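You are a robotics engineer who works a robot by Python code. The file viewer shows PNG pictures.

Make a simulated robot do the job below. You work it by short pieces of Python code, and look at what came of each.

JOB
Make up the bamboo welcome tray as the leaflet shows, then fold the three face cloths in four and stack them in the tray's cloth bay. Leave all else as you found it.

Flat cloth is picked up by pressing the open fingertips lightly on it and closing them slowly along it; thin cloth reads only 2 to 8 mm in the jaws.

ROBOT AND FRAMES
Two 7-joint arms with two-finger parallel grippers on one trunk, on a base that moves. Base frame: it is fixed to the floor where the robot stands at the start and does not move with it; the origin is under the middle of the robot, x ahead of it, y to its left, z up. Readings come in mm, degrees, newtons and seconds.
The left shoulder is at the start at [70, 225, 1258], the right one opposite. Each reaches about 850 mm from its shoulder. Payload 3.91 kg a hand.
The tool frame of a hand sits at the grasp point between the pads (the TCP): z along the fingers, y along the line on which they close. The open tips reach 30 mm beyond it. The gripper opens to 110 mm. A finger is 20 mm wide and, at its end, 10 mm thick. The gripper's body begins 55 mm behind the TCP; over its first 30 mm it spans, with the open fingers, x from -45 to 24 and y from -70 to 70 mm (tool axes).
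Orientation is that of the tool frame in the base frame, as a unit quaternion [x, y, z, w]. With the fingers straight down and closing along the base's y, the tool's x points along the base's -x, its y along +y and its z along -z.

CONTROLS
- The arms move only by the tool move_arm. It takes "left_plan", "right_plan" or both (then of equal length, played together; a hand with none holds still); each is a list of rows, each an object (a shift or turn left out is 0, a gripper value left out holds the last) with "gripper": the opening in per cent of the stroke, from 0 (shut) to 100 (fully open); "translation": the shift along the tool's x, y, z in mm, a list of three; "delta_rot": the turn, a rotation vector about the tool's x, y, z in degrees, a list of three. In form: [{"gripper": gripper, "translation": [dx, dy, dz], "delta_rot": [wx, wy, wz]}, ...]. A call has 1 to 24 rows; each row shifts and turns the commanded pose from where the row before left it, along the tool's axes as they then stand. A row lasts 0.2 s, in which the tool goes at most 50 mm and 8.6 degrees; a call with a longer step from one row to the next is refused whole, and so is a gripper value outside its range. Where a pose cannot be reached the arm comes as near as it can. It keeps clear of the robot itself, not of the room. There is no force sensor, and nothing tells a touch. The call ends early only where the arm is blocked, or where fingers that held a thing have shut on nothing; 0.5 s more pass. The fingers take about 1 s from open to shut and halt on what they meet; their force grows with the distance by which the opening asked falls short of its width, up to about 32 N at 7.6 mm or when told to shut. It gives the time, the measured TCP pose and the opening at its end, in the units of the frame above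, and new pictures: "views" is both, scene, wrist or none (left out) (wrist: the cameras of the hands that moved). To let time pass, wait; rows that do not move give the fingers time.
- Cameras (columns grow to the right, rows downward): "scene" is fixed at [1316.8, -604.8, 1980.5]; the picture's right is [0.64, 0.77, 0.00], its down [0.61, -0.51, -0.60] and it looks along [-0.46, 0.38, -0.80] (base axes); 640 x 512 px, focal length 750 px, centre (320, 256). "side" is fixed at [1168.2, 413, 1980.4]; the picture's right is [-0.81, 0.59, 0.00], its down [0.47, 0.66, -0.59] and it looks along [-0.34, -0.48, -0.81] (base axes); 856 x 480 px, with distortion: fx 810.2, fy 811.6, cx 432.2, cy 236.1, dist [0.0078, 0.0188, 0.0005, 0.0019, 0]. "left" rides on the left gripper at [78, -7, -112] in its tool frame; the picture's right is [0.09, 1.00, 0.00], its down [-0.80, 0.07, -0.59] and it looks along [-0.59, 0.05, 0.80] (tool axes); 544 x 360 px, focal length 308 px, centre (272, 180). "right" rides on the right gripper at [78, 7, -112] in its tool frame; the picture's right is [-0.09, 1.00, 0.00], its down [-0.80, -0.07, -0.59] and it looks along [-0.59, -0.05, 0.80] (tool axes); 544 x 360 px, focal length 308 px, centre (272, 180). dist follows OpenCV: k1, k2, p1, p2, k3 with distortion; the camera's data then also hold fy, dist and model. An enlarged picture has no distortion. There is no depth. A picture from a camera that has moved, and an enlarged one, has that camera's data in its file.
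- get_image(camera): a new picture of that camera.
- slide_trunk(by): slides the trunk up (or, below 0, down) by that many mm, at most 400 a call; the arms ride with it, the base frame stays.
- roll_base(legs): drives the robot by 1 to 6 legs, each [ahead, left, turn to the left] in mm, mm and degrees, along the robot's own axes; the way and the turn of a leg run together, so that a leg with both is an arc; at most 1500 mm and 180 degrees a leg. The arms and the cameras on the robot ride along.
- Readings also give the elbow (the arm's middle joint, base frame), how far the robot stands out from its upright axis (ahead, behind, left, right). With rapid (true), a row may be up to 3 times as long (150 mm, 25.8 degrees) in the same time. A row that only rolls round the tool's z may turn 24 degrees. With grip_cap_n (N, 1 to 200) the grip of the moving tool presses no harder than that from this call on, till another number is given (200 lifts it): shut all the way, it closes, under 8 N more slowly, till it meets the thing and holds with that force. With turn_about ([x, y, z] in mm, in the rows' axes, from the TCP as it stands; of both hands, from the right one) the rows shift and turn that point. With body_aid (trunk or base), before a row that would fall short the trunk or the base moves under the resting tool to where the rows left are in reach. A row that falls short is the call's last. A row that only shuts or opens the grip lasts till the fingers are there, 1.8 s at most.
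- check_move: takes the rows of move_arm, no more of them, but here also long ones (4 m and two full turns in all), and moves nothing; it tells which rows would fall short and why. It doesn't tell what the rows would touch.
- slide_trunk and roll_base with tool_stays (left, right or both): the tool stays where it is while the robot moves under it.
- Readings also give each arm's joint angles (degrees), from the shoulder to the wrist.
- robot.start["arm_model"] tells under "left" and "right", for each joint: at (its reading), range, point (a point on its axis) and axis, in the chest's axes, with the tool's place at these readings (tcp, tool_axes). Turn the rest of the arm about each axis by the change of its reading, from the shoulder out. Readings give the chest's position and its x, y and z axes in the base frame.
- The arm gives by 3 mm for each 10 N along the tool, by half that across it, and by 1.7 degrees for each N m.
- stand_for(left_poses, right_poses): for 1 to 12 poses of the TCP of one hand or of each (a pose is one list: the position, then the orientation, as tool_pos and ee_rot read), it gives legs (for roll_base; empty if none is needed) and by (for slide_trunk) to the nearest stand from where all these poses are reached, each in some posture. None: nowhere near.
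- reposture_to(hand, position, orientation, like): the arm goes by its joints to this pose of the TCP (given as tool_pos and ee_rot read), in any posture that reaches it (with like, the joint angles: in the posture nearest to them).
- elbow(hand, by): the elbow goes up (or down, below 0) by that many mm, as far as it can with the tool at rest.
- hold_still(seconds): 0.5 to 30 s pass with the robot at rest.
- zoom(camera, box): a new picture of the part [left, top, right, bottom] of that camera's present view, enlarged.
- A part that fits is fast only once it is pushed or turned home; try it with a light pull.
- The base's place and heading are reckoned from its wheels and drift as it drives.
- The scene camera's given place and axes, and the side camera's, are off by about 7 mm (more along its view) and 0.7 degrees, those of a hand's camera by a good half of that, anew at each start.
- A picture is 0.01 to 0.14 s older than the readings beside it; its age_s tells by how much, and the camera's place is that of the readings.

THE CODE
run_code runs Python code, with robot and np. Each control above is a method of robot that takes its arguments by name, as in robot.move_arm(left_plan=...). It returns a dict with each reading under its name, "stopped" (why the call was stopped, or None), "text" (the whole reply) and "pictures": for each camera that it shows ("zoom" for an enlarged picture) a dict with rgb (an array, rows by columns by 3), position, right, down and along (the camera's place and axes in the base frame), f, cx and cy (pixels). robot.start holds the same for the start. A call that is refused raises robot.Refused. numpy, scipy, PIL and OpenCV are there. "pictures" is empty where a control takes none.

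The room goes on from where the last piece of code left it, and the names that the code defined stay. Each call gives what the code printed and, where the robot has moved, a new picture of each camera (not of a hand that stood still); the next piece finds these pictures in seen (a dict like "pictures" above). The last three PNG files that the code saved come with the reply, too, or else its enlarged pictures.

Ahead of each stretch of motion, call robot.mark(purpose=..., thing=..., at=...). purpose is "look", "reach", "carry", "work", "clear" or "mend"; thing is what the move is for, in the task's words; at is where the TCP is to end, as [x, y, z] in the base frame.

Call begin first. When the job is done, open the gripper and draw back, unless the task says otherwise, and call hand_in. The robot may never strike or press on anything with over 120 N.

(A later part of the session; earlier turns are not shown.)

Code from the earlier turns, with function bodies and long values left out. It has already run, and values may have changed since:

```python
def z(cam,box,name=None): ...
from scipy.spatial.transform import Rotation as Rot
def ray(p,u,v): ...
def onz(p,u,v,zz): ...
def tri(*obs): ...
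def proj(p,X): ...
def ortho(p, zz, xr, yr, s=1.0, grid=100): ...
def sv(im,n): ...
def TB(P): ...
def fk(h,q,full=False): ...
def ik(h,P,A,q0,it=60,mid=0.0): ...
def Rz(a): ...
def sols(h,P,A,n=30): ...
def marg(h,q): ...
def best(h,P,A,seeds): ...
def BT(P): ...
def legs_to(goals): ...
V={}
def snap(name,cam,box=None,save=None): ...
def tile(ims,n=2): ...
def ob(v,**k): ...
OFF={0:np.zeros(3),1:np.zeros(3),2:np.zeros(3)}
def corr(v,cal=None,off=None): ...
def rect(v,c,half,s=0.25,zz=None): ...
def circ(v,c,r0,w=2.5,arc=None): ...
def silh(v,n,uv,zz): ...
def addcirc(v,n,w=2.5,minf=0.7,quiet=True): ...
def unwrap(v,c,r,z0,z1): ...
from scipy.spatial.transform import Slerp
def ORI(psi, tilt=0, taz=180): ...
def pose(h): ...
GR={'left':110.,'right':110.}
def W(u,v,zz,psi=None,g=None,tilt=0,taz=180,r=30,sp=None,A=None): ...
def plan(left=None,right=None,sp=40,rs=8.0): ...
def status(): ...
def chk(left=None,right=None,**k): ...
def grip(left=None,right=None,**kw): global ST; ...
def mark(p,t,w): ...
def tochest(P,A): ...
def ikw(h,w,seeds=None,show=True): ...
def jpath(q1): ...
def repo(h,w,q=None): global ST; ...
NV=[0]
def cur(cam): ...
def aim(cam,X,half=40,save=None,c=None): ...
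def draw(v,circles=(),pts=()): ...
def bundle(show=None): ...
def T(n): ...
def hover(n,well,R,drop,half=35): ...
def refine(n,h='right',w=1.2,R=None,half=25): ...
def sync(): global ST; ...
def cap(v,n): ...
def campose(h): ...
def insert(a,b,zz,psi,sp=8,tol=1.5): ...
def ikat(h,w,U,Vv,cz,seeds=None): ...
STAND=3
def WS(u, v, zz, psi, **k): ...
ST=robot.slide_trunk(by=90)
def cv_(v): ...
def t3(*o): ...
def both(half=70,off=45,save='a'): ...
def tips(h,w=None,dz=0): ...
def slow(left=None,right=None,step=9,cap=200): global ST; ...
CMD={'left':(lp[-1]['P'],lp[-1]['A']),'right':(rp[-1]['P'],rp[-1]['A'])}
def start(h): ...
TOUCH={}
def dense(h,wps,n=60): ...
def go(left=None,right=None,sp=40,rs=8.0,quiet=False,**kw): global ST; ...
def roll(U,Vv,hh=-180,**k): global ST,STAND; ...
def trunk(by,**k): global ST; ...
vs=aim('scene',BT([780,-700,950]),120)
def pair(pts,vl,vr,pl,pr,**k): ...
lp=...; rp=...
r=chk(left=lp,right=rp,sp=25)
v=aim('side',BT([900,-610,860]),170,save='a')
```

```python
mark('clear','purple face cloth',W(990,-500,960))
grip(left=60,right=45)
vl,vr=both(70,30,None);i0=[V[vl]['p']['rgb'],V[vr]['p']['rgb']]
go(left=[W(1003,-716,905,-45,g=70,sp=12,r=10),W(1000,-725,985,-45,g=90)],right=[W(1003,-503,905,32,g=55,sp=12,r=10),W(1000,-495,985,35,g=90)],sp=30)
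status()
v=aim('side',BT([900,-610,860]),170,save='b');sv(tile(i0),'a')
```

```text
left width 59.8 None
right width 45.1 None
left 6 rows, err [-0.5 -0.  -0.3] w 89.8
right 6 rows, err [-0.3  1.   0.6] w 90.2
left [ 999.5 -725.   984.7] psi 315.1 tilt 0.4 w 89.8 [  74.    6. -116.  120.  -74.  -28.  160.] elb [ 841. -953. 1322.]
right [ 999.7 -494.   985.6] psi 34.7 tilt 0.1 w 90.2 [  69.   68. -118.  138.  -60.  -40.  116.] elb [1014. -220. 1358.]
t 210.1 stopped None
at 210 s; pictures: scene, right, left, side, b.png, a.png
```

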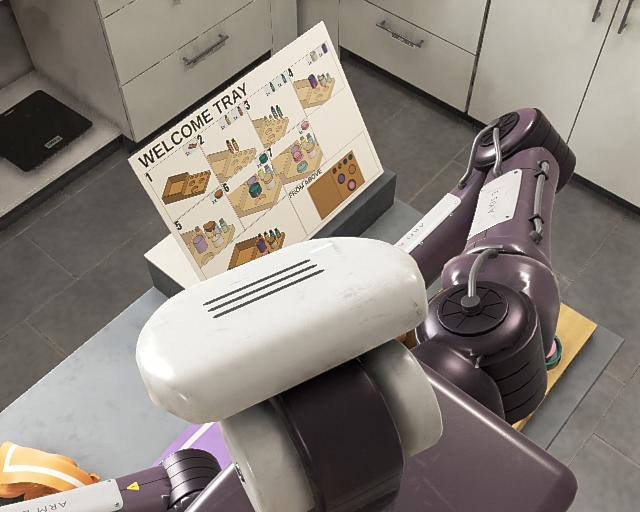

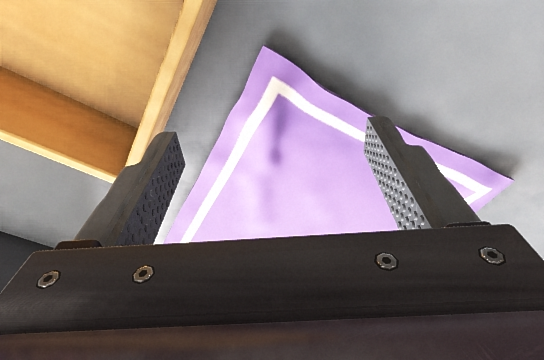

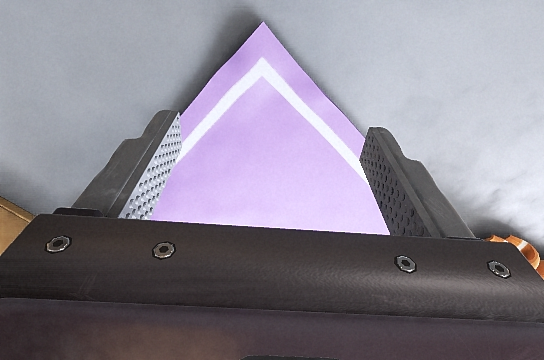

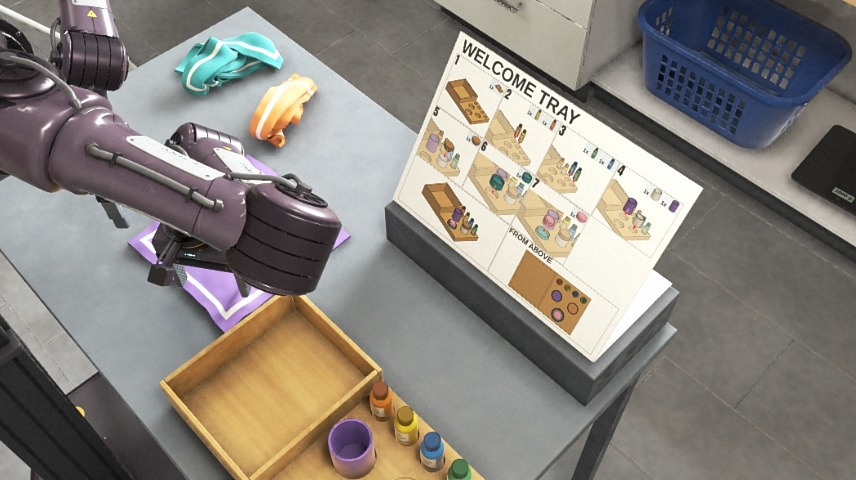

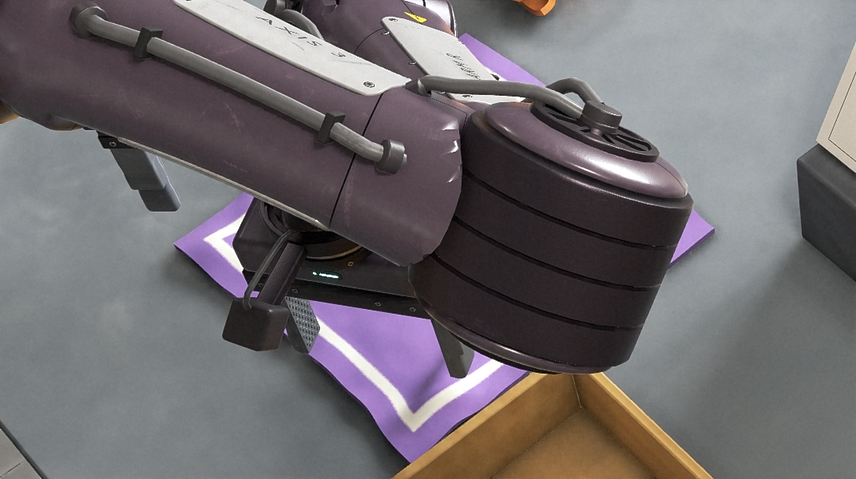

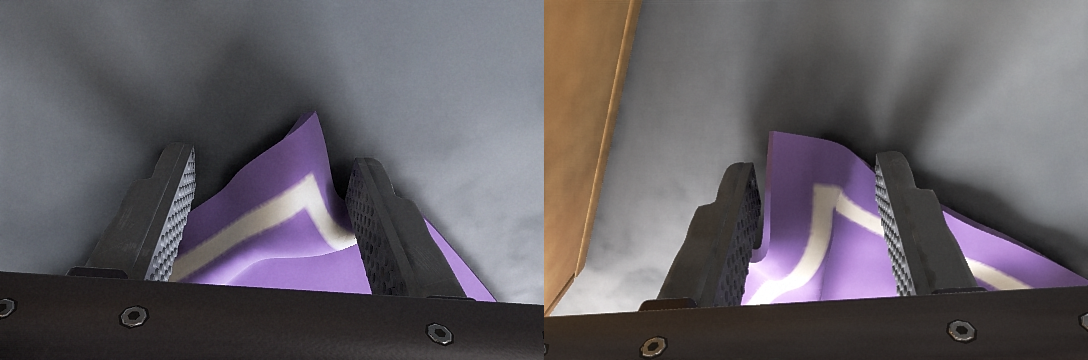

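```python
def hs(h): 
    NV[0]+=1;n='v%d'%NV[0];snap(n,h);return n
def oz(v,u_,v_,zz=854): return TB(onz(cv_(v),u_,v_,zz))
vl=hs('left');vr=hs('right')
K=np.array([oz(v,175,244),oz(v,408,463),oz(v,714,230),oz(v,463,36)]);print(K)
print(np.linalg.norm(K-np.roll(K,-1,0),axis=1))
print(oz(vl,263,21),oz(vr,264,45),oz(vr,514,178),t3((vl,263,21),(vr,514,178),(v,175,244)))
```

```text
[[1028.5 -738.6  854. ]
 [1016.3 -476.9  854. ]
 [ 747.5 -479.3  854. ]
 [ 762.5 -755.1  854. ]]
[262.  268.9 276.3 266.4]
[1030.1 -742.7  854. ] [1016.5 -478.1  854. ] [1031.4 -739.2  854. ] (array([1029.5, -742.1,  850.9]), np.float64(1.8))
at 210 s; pictures: none, as the robot has not moved
```

```python
lp=[W(905,-730,945,-83,g=72,r=30),W(897,-730,900,-87,g=72,r=0,sp=20),W(897,-730,882,-87,g=72,sp=7)]
rp=[W(893,-496,945,88,g=72,r=30),W(885,-496,900,93,g=72,r=0,sp=20),W(885,-496,882,93,g=72,sp=7)]
r=chk(left=lp,right=rp);assert 'every row' in r['text']
mark('reach','purple face cloth',rp[-1]);go(left=lp,right=rp);status()
vl,vr=both(70,30,'a')
```

```text
13 rows: every row is in reach
left 13 rows, err [-0.2  0.1  1.7] w 71.8
right 13 rows, err [-0.2 -0.6  1.7] w 71.8
left [ 896.8 -729.9  883.7] psi 272.9 tilt 0.3 w 71.8 [  74.    6. -128.   95.  -52.  -19.   91.] elb [ 843. -958. 1319.]
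right [ 884.8 -496.6  883.7] psi 93.2 tilt 0.2 w 71.8 [  69.   50. -122.  107.  -46.  -26.   47.] elb [ 940. -274. 1329.]
t 213.8 stopped None
at 214 s; pictures: scene, right, left, side, a.png
```

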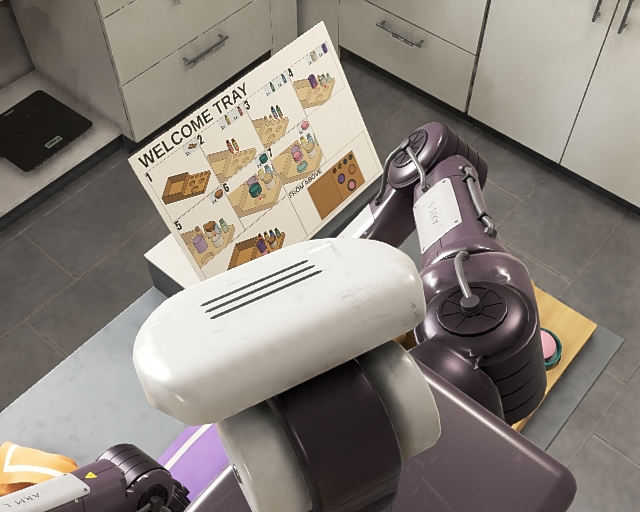

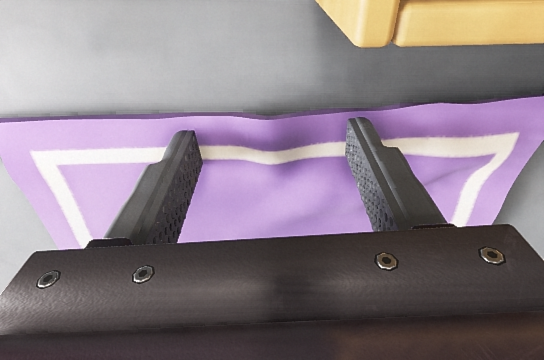

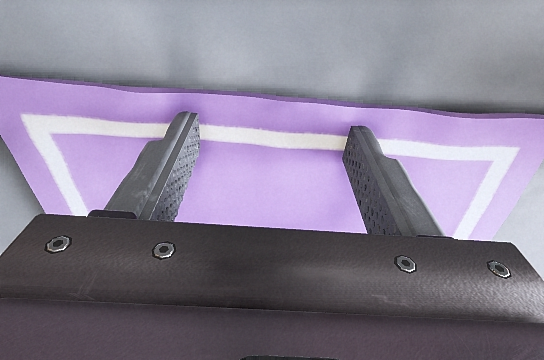

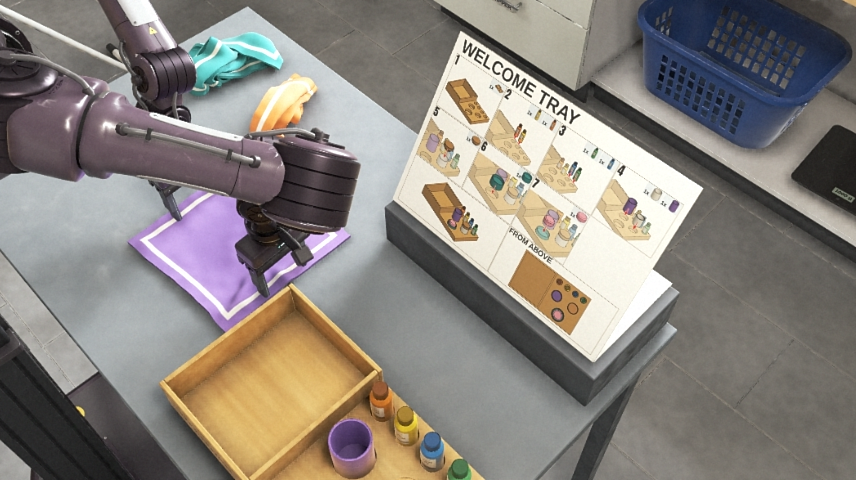

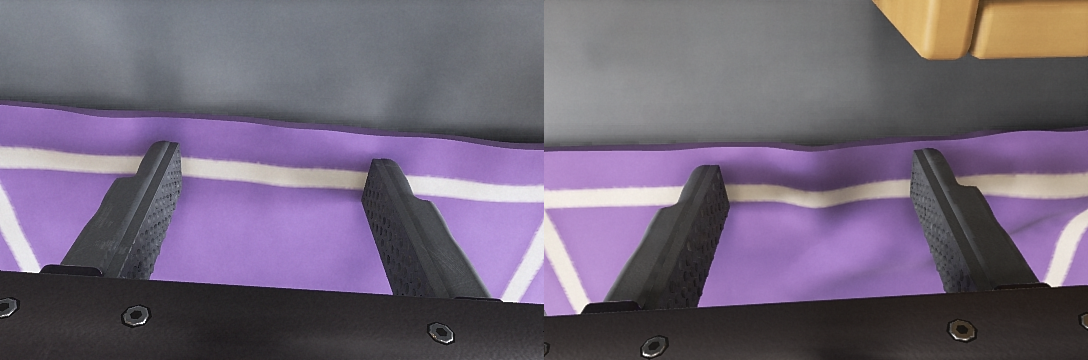

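```python
def pinch(hs_,step=8):
    slow(**{h:16 for h in hs_},step=step)
    if ST['stopped']: CMD.clear()
    grip(**{h:0 for h in hs_})
    if ST['stopped']: CMD.clear()
mark('work','purple face cloth',W(885,-496,883))
pinch(['left','right']);status()
vl,vr=both(70,30,'a')
```

```text
left width 14.6 [ 897.  -729.5  883.8] None
right width 16.5 [ 883.6 -496.5  883.7] None
left width 7.0 None
right width 5.1 None
left [ 896.6 -729.4  883.9] psi 272.7 tilt 0.3 w 7.0 [  74.    6. -128.   95.  -52.  -20.   91.] elb [ 843. -957. 1318.]
right [ 883.4 -496.5  883.8] psi 93.2 tilt 0.3 w 5.1 [  69.   50. -122.  107.  -46.  -26.   47.] elb [ 941. -274. 1329.]
t 223.5 stopped None
at 224 s; pictures: scene, right, left, side, a.png
```

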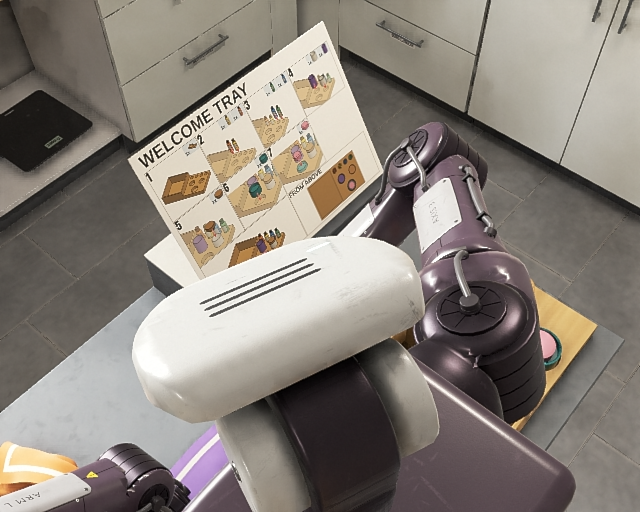

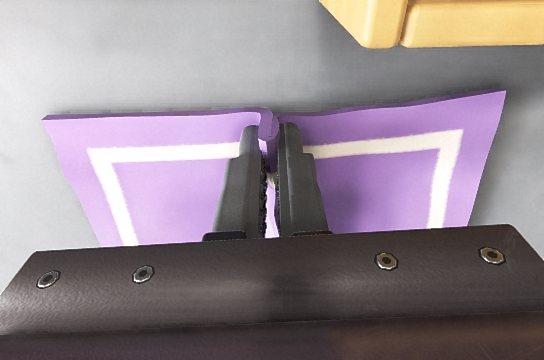

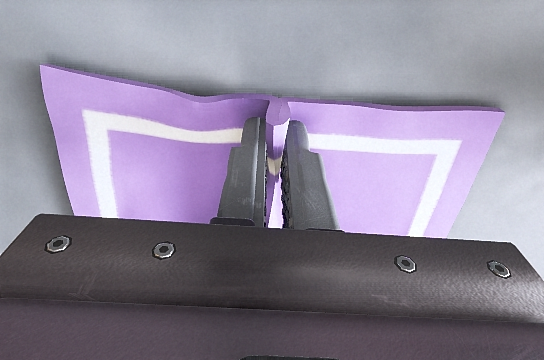

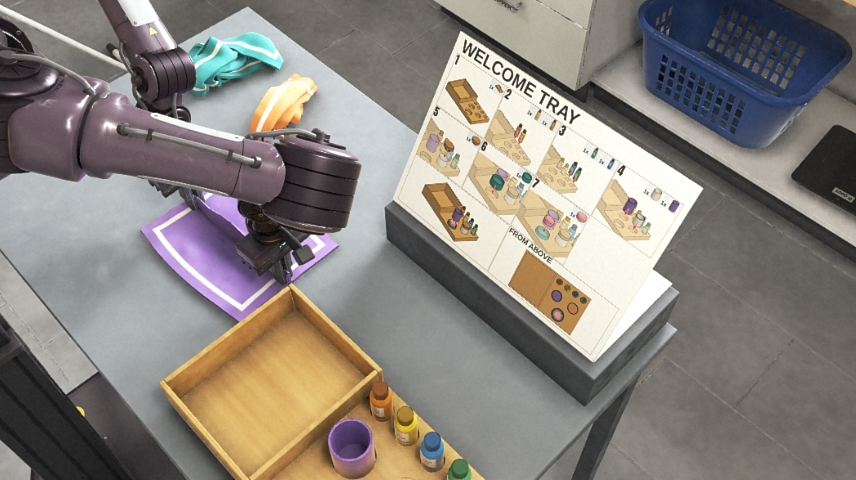

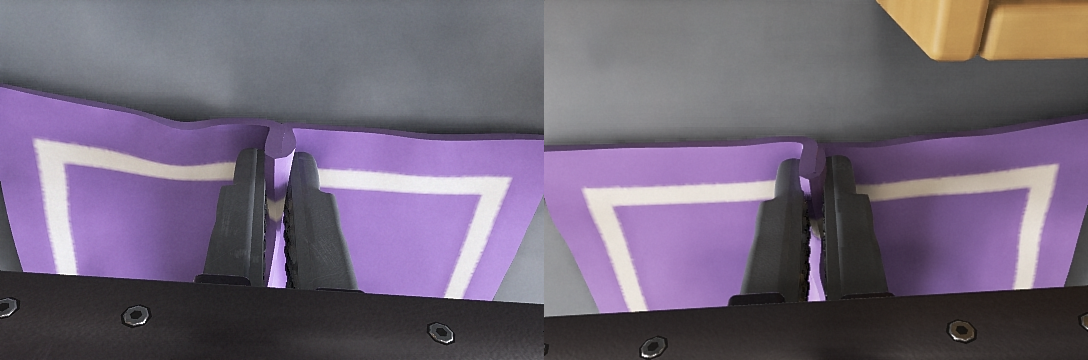

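```python
vl=hs('left');vr=hs('right')
print(oz(vl,41,66),oz(vl,504,111),oz(vr,43,119),oz(vr,506,91))
lp=[W(897,-729,930,-87,r=30,sp=18),W(925,-729,1005,-88)]
rp=[W(884,-497,930,93,r=30,sp=18),W(925,-497,1005,91)]
r=chk(left=lp,right=rp);assert 'every row' in r['text']
go(left=lp,right=rp,sp=22);status()
vl,vr=both(70,90,'a');v=aim('side',BT([920,-610,920]),150,save='b')
```

```text
[ 997.7 -750.4  854. ] [ 790.9 -757.5  854. ] [ 776.6 -481.5  854. ] [ 987.6 -473.7  854. ]
6 rows: every row is in reach
left 8 rows, err [ 0.  -0.3 -0.6] w 6.6
right 8 rows, err [ 0.9  0.6 -1.1] w 5.0
left [ 925.  -729.3 1004.4] psi 272.3 tilt 0.2 w 6.6 [  86.   10. -117.  117.  -66.  -16.  107.] elb [ 831. -975. 1383.]
right [ 925.9 -496.4 1003.9] psi 91.1 tilt 0.4 w 5.0 [  82.   62. -118.  132.  -65.  -26.   64.] elb [ 976. -236. 1380.]
t 225.6 stopped None
at 226 s; pictures: scene, right, left, side, a.png, b.png
```

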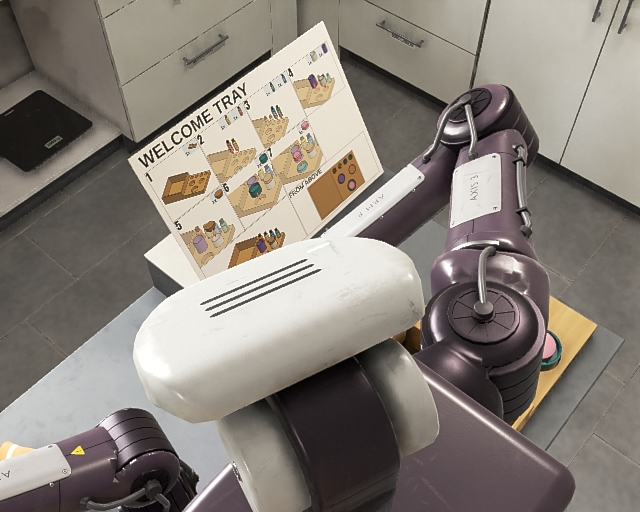

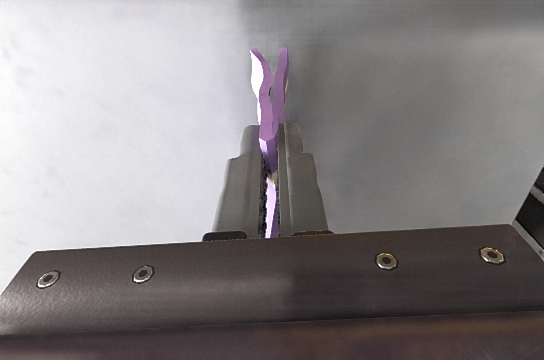

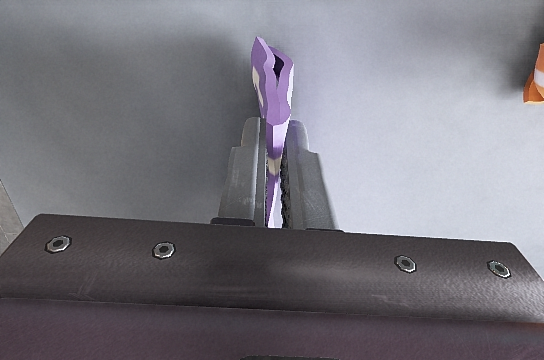

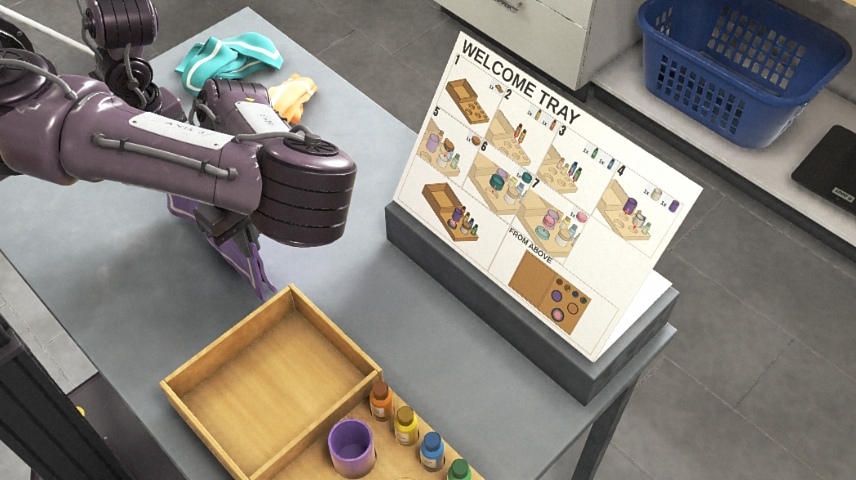

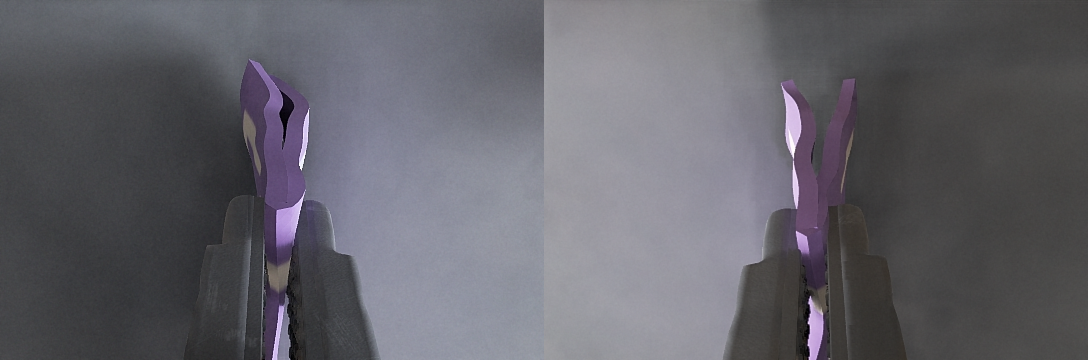

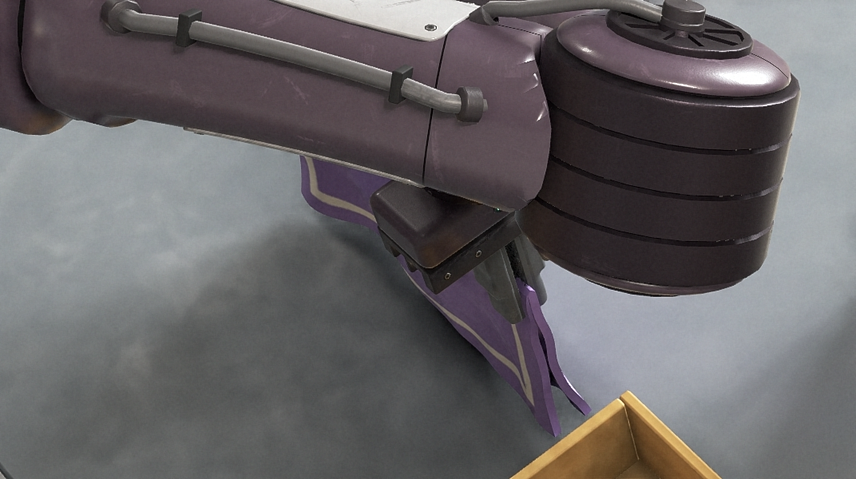

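```python
lp,rp=pair([(968,997,dict(r=10)),(920,978,dict(r=30)),(858,945,dict(r=30,tilt=8,taz=0)),(810,900,dict(r=10,tilt=14,taz=0)),(797,891,dict(sp=10,tilt=15,taz=0))],-724,-492,-90,90)
r=chk(left=lp,right=rp,sp=22);assert 'every row' in r['text']
mark('work','purple face cloth',rp[-1]);go(left=lp,right=rp,sp=22);status()
vl,vr=both(90,30,'a')
```

```text
13 rows: every row is in reach
left 13 rows, err [ 0.3  0.5 -1.2] w 6.6
right 13 rows, err [ 0.5 -0.3 -1.4] w 5.0
left [ 797.3 -723.5  889.8] psi 269.8 tilt 15.0 w 6.6 [  74.    0. -124.   66.  -58.   13.   69.] elb [ 841. -927. 1323.]
right [ 797.5 -492.3  889.6] psi 90.0 tilt 15.1 w 5.0 [  72.   35. -117.   80.  -62.    2.   46.] elb [ 889. -334. 1327.]
t 229.8 stopped None
at 230 s; pictures: scene, right, left, side, a.png
```

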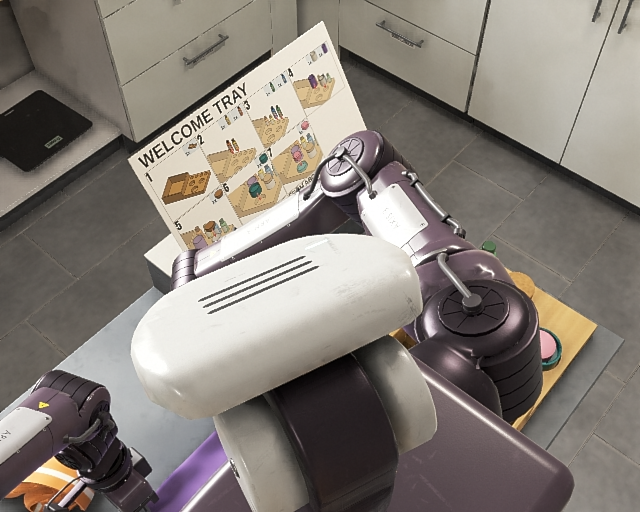

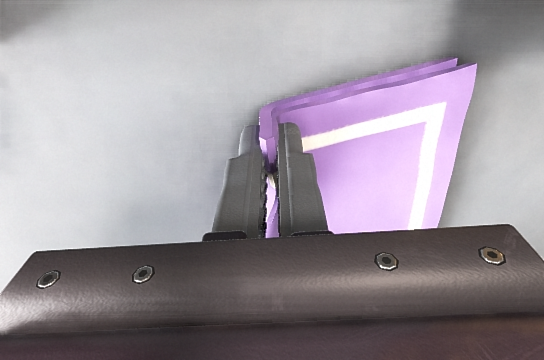

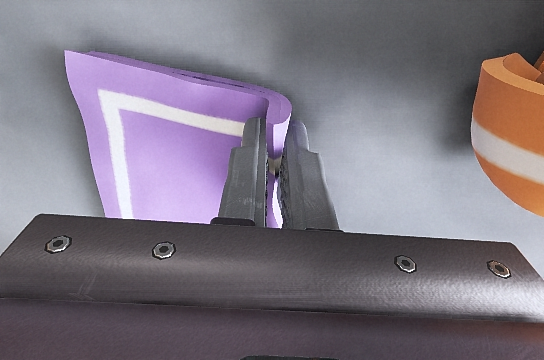

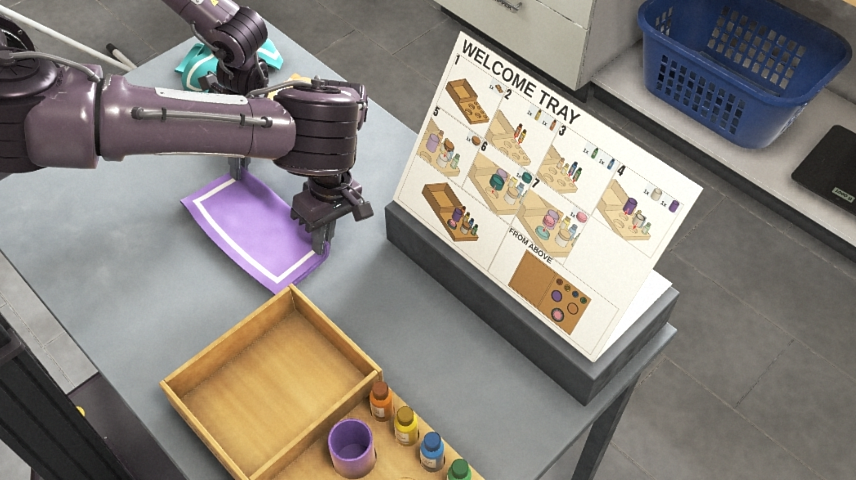

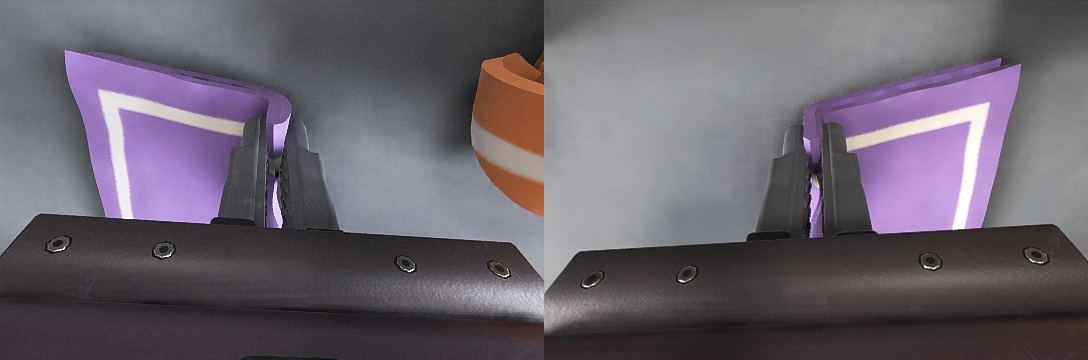

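```python
mark('clear','purple face cloth',W(790,-500,965))
lp,rp=pair([(783,897,dict(g=45,r=0,sp=4,tilt=15,taz=0)),(770,925,dict(g=60,r=12,sp=12,tilt=12,taz=0)),(800,975,dict(g=72,sp=25))],-724,-492,-90,90)
go(left=lp,right=rp);status()
v=aim('side',BT([840,-610,860]),120,save='a')
```

```text
left 10 rows, err [ 0.4 -0.1 -0.1] w 72.6
right 10 rows, err [ 1.1 -0.  -0.4] w 72.2
left [ 800.4 -724.1  974.9] psi 269.9 tilt 0.4 w 72.6 [  86.    9. -120.   93.  -60.   -5.   84.] elb [ 831. -972. 1385.]
right [ 801.1 -492.   974.6] psi 90.1 tilt 0.1 w 72.2 [  82.   50. -115.  107.  -61.  -14.   54.] elb [ 927. -272. 1377.]
t 232.7 stopped None
at 233 s; pictures: scene, right, left, side, a.png
```

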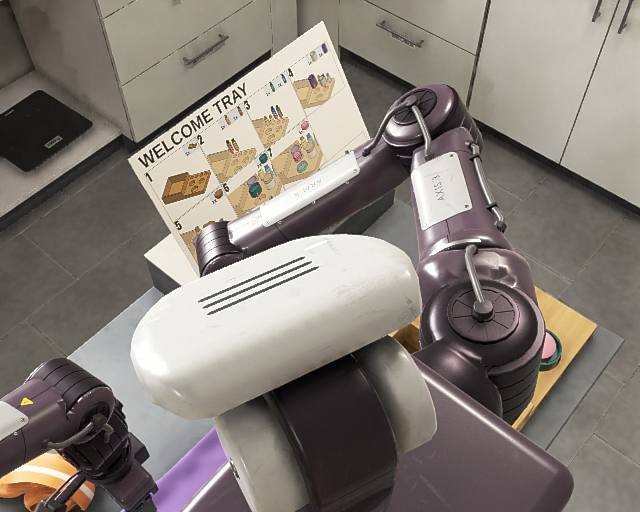

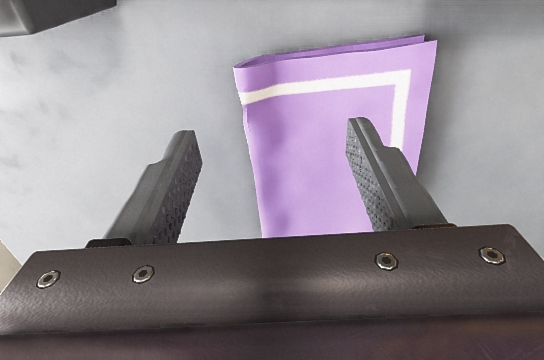

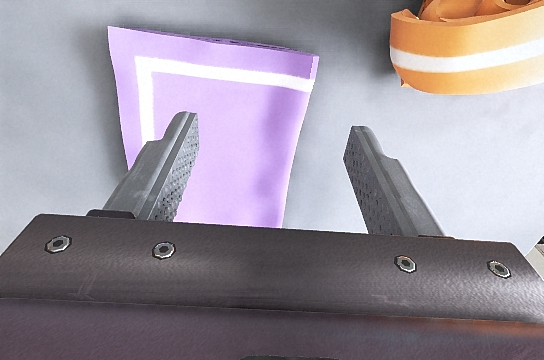

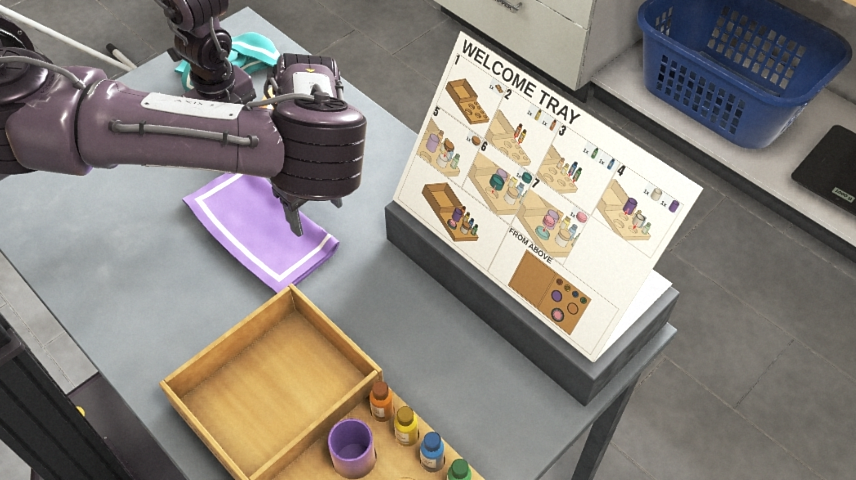

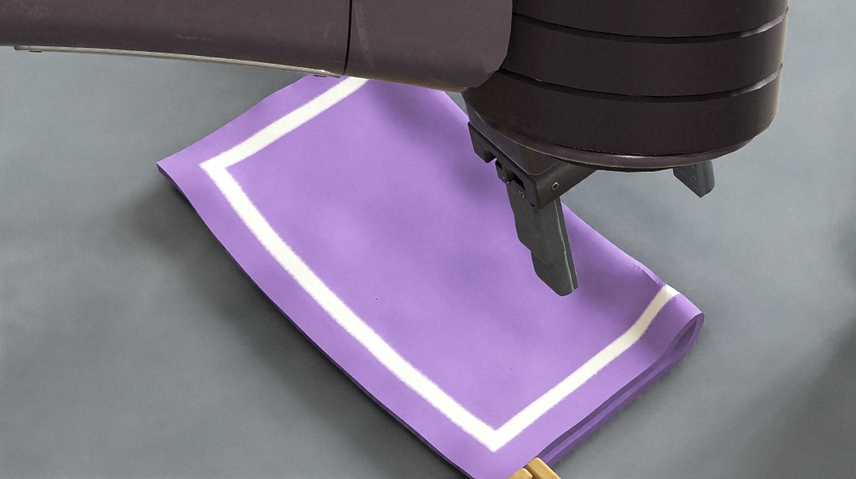

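```python
vl=hs('left');vr=hs('right')
Q=np.array([oz(vr,234,68,861),oz(vr,438,40,858),oz(vr,424,35,854),oz(vl,108,26,858),oz(vl,319,56,861)]);print(Q)
print('bay outer top near-left',t3(('r1b',543,88),('l1a',342,66),('sd0',162,383)))
print('bay outer top far-left',t3(('scA',471,390),('sdA',174,374)))
vb=aim('side',BT([1020,-320,890]),130,save='a')
sv(ortho(cv_('sc0'),915,(880,1200),(-330,30),0.5,grid=0),'b')
```

```text
[[ 776.2 -478.6  861. ]
 [ 913.7 -472.5  858. ]
 [ 905.6 -469.6  854. ]
 [ 910.  -749.2  858. ]
 [ 770.3 -743.4  861. ]]
bay outer top near-left (array([1138.7, -433.2,  920.1]), np.float64(3.6))
bay outer top far-left (array([ 902.6, -433.5,  920.8]), np.float64(0.1))
at 233 s; pictures: a.png, b.png
```

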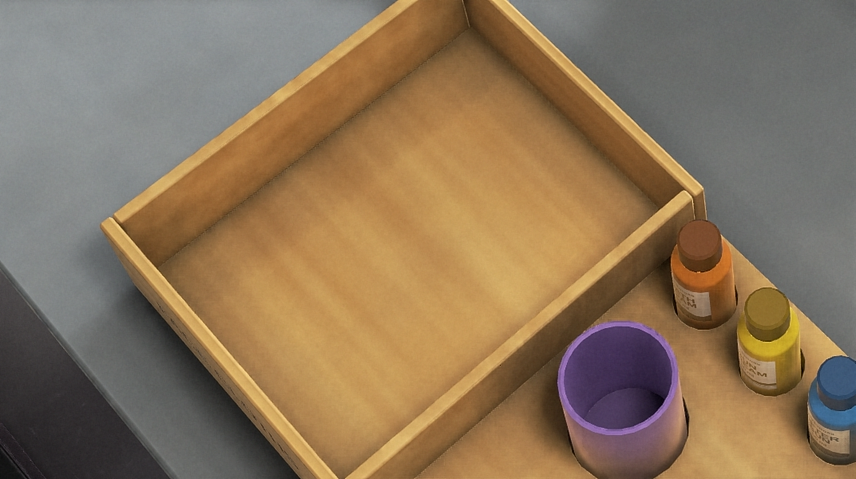

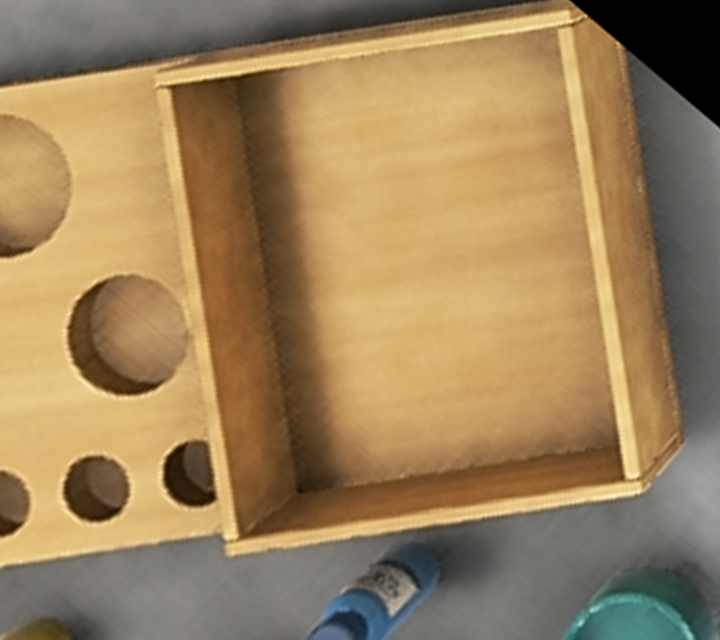

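```python
print('inner top',oz(vb,120,226,921),oz(vb,680,193,921),oz(vb,343,478,921))
for zz in (856,860,864): print(zz,'floor',oz(vb,470,28,zz),oz(vb,160,268,zz))
print(t3(('scC',38,298),('sdB',0,0)) if 0 else '', [oz('scC',38,298,zz) for zz in (856,860,864)])
for psi in (0,10,180):
    ikw('right',W(845,-610,887,psi));ikw('right',W(845,-610,1060,psi))
for u in (940,1000,1100):
    for zz in (900,980,1060): ikw('right',W(u,-325,zz,90))
```

```text
inner top [1137.3 -426.   921. ] [ 913.4 -232.4  921. ] [1136.  -233.6  921. ]
856 floor [ 909.6 -428.3  856. ] [1130.  -427.8  856. ]
860 floor [ 910.8 -426.1  860. ] [1130.3 -425.5  860. ]
864 floor [ 911.9 -423.8  864. ] [1130.7 -423.2  864. ]
 [array([ 910.4, -229.8,  856. ]), array([ 911.5, -231.8,  860. ]), array([ 912.7, -233.9,  864. ])]
right [ 845. -610.  887.] (array([ 48.,  33., -89.,  93., -67., -35., 143.]), 17)
right [ 845. -610. 1060.] (array([  83.,   36., -101.,  119.,  -79.,  -12.,  172.]), 0)
right [ 845. -610.  887.] (array([ 51.,  33., -92.,  94., -66., -34., 134.]), 18)
right [ 845. -610. 1060.] (array([  90.,   34., -108.,  119.,  -74.,   -9.,  164.]), 8)
right [ 845. -610.  887.] (array([  63.,   30., -109.,   95.,  -59.,  -26.,  -28.]), 25)
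right [ 845. -610. 1060.] (array([ 100.,   31., -120.,  121.,  -64.,   -5.,   -3.]), 20)
right [ 940. -325.  900.] (array([ 42.,  83., -95., 109., -40., -20.,  16.]), 35)
right [ 940. -325.  980.] (array([  65.,   94., -106.,  121.,  -53.,  -18.,   21.]), 23)
right [ 940. -325. 1060.] (array([ 74., 103., -98., 131., -70., -12.,  25.]), 13)
right [1000. -325.  900.] (array([ 36.,  90., -98., 115., -31., -22.,  13.]), 29)
right [1000. -325.  980.] (array([  63.,  104., -111.,  128.,  -46.,  -21.,   14.]), 16)
right [1000. -325. 1060.] (array([ 68., 115., -98., 138., -63., -14.,  19.]), 6)
right [1100. -325.  900.] (array([  34.,   96., -115.,  121.,  -10.,  -25.,    1.]), 23)
right [1100. -325.  980.] (array([  36.,  114., -109.,  134.,  -19.,  -23.,   -0.]), 10)
right [1100. -325. 1060.] None
at 233 s; pictures: none, as the robot has not moved
```

```python
lp=[W(790,-790,1020,-70,g=80,r=40),W(780,-830,1040,-50,g=80),W(780,-831,1040,-50),W(780,-832,1040,-50)]
rp=[W(815,-550,970,130,g=74,r=40),W(836,-611,930,176,g=74,r=15),W(836,-611,903,179,g=74,r=0,sp=20),W(836,-611,885.5,179,g=74,sp=7)]
r=chk(left=lp,right=rp);assert 'every row' in r['text']
mark('reach','purple face cloth',rp[-1]);go(left=lp,right=rp);status()
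```

```text
13 rows: every row is in reach
left 13 rows, err [-0.1  0.6  0.1] w 78.7
right 13 rows, err [-0.8 -1.5  1.3] w 73.8
left [ 779.9 -831.4 1040.1] psi 310.1 tilt 0.2 w 78.7 [  93.   31. -115.  107.  -67.   -4.  114.] elb [  862. -1082.  1419.]
right [ 835.2 -612.5  886.8] psi 179.0 tilt 0.1 w 73.8 [  76.   23. -126.   96.  -49.  -17.  -19.] elb [ 859. -388. 1333.]
t 236.8 stopped None
at 237 s; pictures: scene, right, left, side
```

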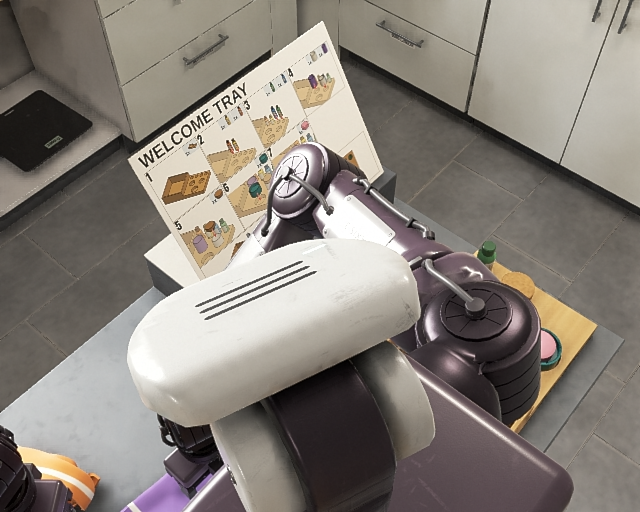

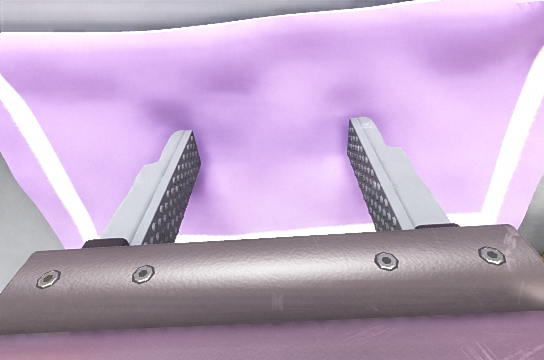

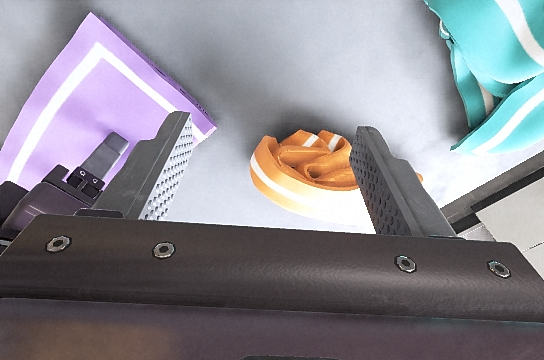

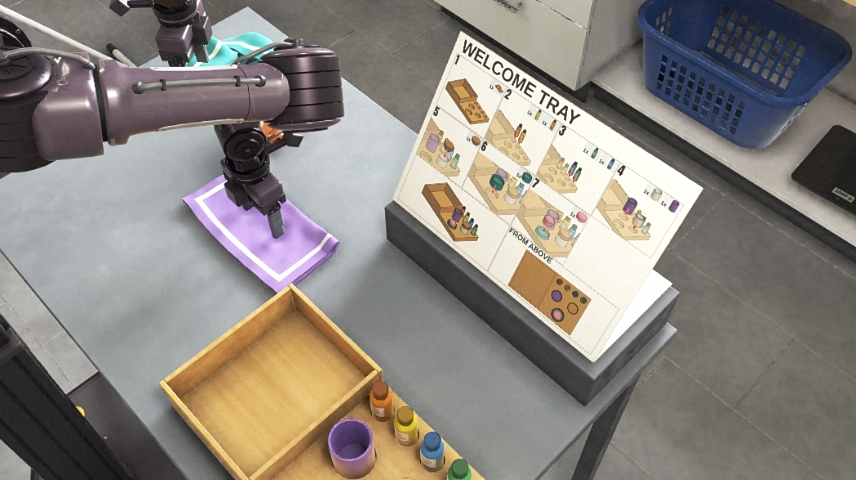

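```python
mark('work','purple face cloth',W(836,-611,886))
pinch(['right'])
v=aim('side',BT([840,-610,860]),120,save='a')
vl=aim('left',BT([850,-680,860]),100,save='b')
```

```text
right width 15.2 [ 834.7 -613.   887.2] None
right width 9.6 None
at 242 s; pictures: scene, right, side, a.png, b.png
```

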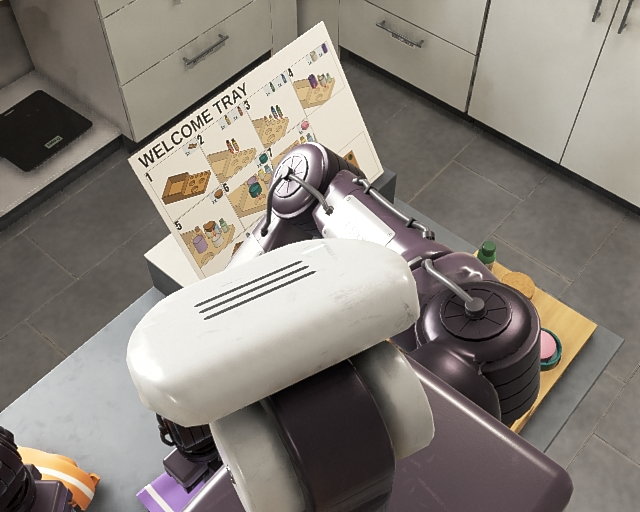

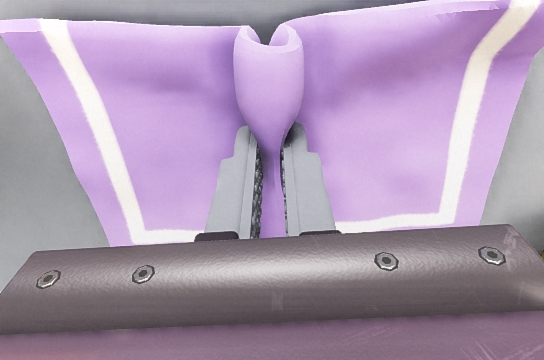

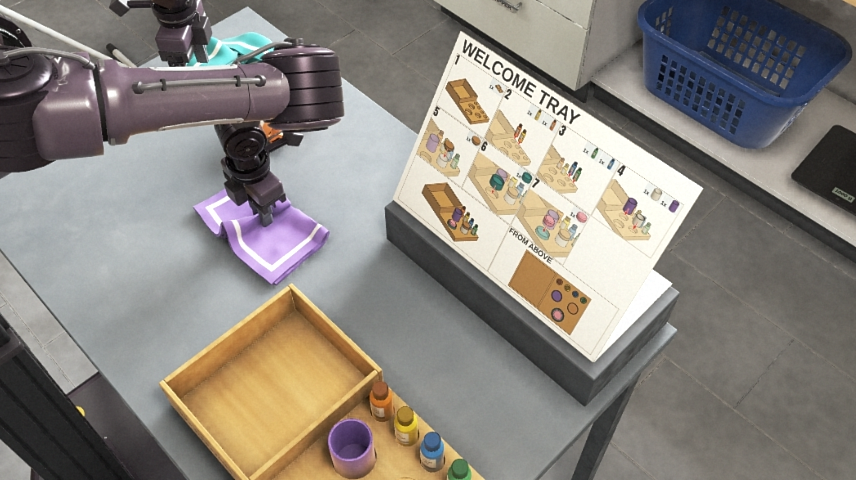

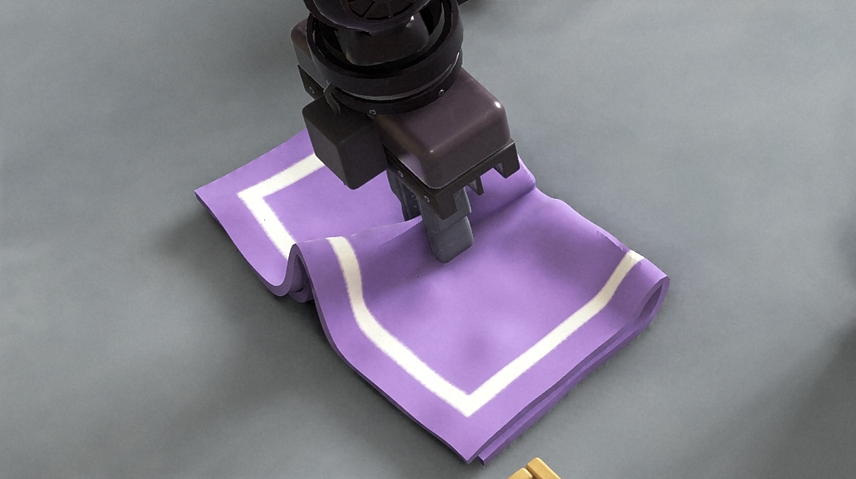

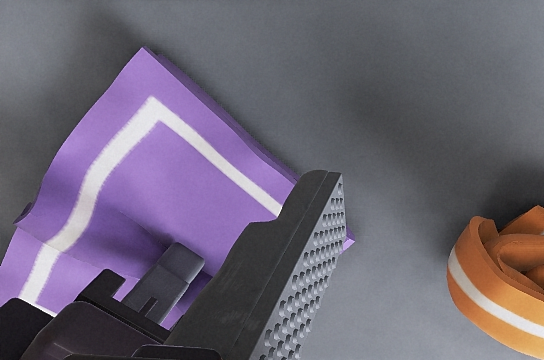

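```python
rp=[W(836,-611,950,179,r=30,sp=18),W(838,-600,1075,170,r=40,sp=28),W(945,-324,1078,92,r=20),W(950,-324,1040,90,sp=15)]
r=chk(right=rp,sp=35);assert 'every row' in r['text']
mark('carry','purple face cloth',W(1070,-324,905));go(right=rp,sp=35);status()
v=aim('side',BT([960,-324,930]),120,save='a')
P,A=pose('right');vr=aim('right',P+A@[0,0,90],90,save='b')
```

```text
21 rows: every row is in reach
right 21 rows, err [ 1.1 -0.2 -0.1] w 9.0
left [ 779.8 -830.7 1039.9] psi 310.1 tilt 0.3 w 78.7 [  93.   31. -115.  106.  -67.   -4.  114.] elb [  862. -1083.  1418.]
right [ 951.1 -324.2 1039.9] psi 90.1 tilt 0.1 w 9.0 [  86.  105. -113.  130.  -68.  -16.   22.] elb [1189. -198. 1410.]
t 247.1 stopped None
at 248 s; pictures: scene, right, side, a.png, b.png
```

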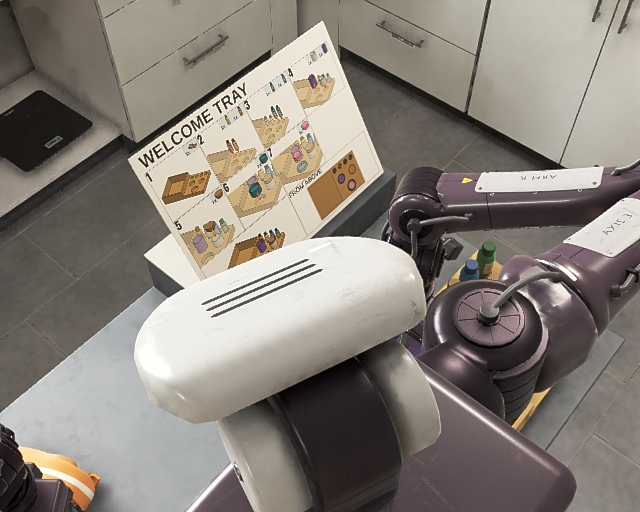

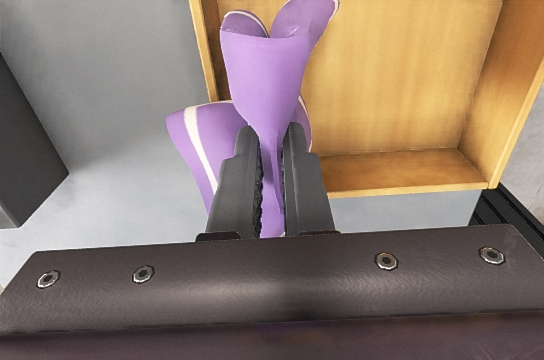

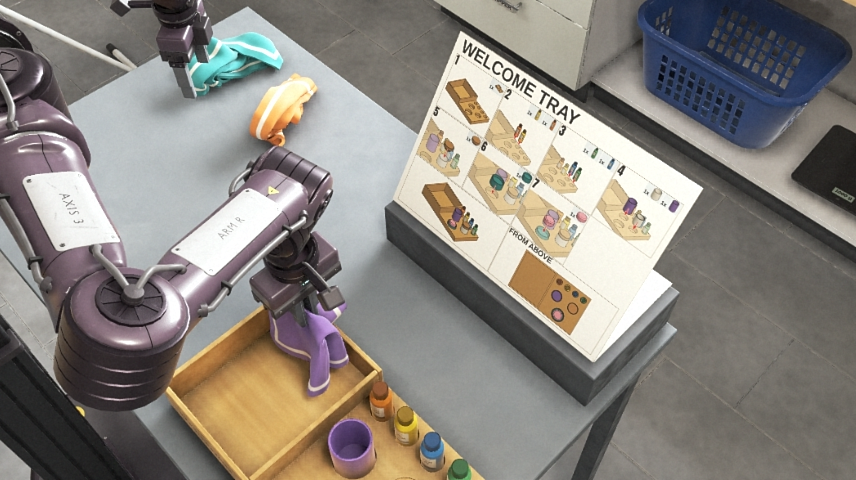

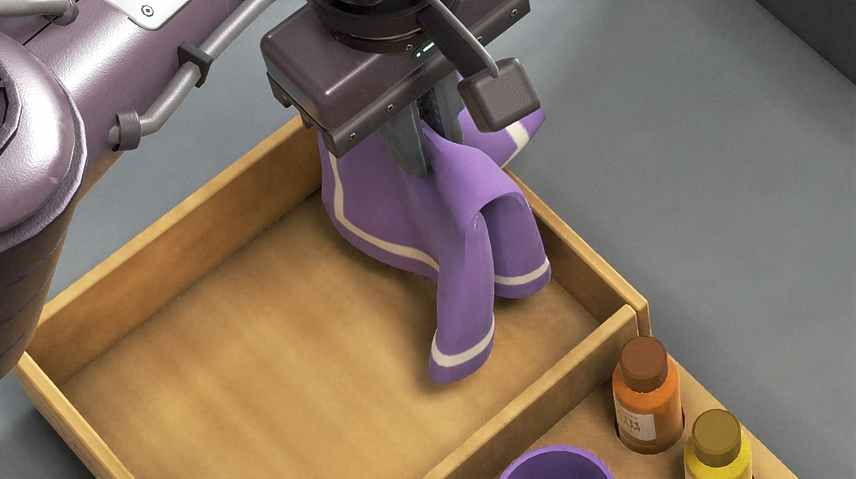

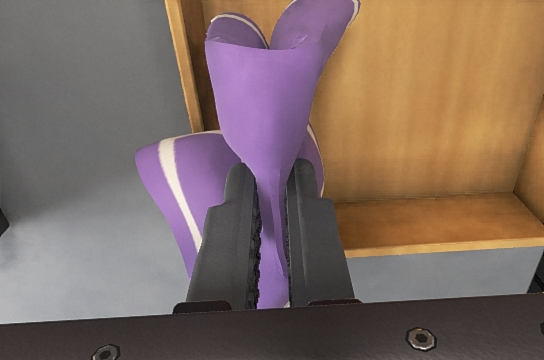

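```python
print('flare',t3((vr,136,153),(v,546,114)))
print('lead tube',t3((vr,345,-4),(v,445,382)))
print('trail tube',t3((vr,232,13),(v,520,297)))
print('crease end',t3((vr,268,50),(v,484,207)))
v2=aim('side',BT([930,-380,950]),70,save='a')
```

```text
flare (array([ 861.4, -351.2,  906.8]), np.float64(0.2))
lead tube (array([ 994.8, -277.2,  889.3]), np.float64(0.0))
trail tube (array([ 936.2, -280.9,  898.4]), np.float64(3.9))
crease end (array([ 953.6, -275.6, 1017.1]), np.float64(0.1))
at 248 s; pictures: a.png
```

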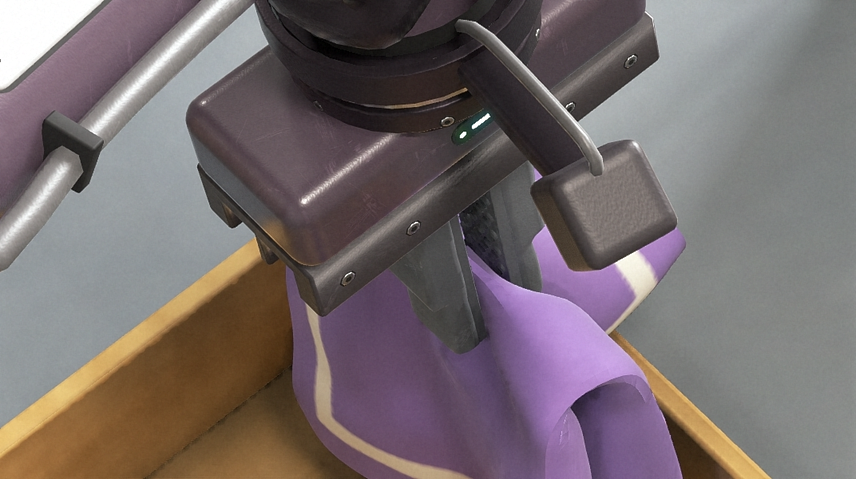

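```python
def WT(u,v,zz,psi,tilt=0,taz=180,**k): # waypoint given by the fingertips' centre
    w=W(u,v,zz,psi,tilt=tilt,taz=taz,**k);w['P']=w['P']-w['A']@[0,0,30];return w
rp=[WT(935,-324,1000,90,28,r=8),WT(945,-324,972,90,28,r=15),WT(1010,-324,955,90,26,r=30),WT(1065,-324,912,90,21,r=15),WT(1080,-324,884,90,18,sp=10)]
r=chk(right=rp,sp=18);assert 'every row' in r['text']
go(right=rp[:2],sp=18,rs=6)
v=aim('side',BT([960,-324,910]),120,save='a');P,A=pose('right');vr=aim('right',P+A@[0,0,90],110,save='b')
```

```text
17 rows: every row is in reach
right 8 rows, err [0.6 0.  0. ] w 9.0
at 250 s; pictures: scene, right, side, a.png, b.png
```

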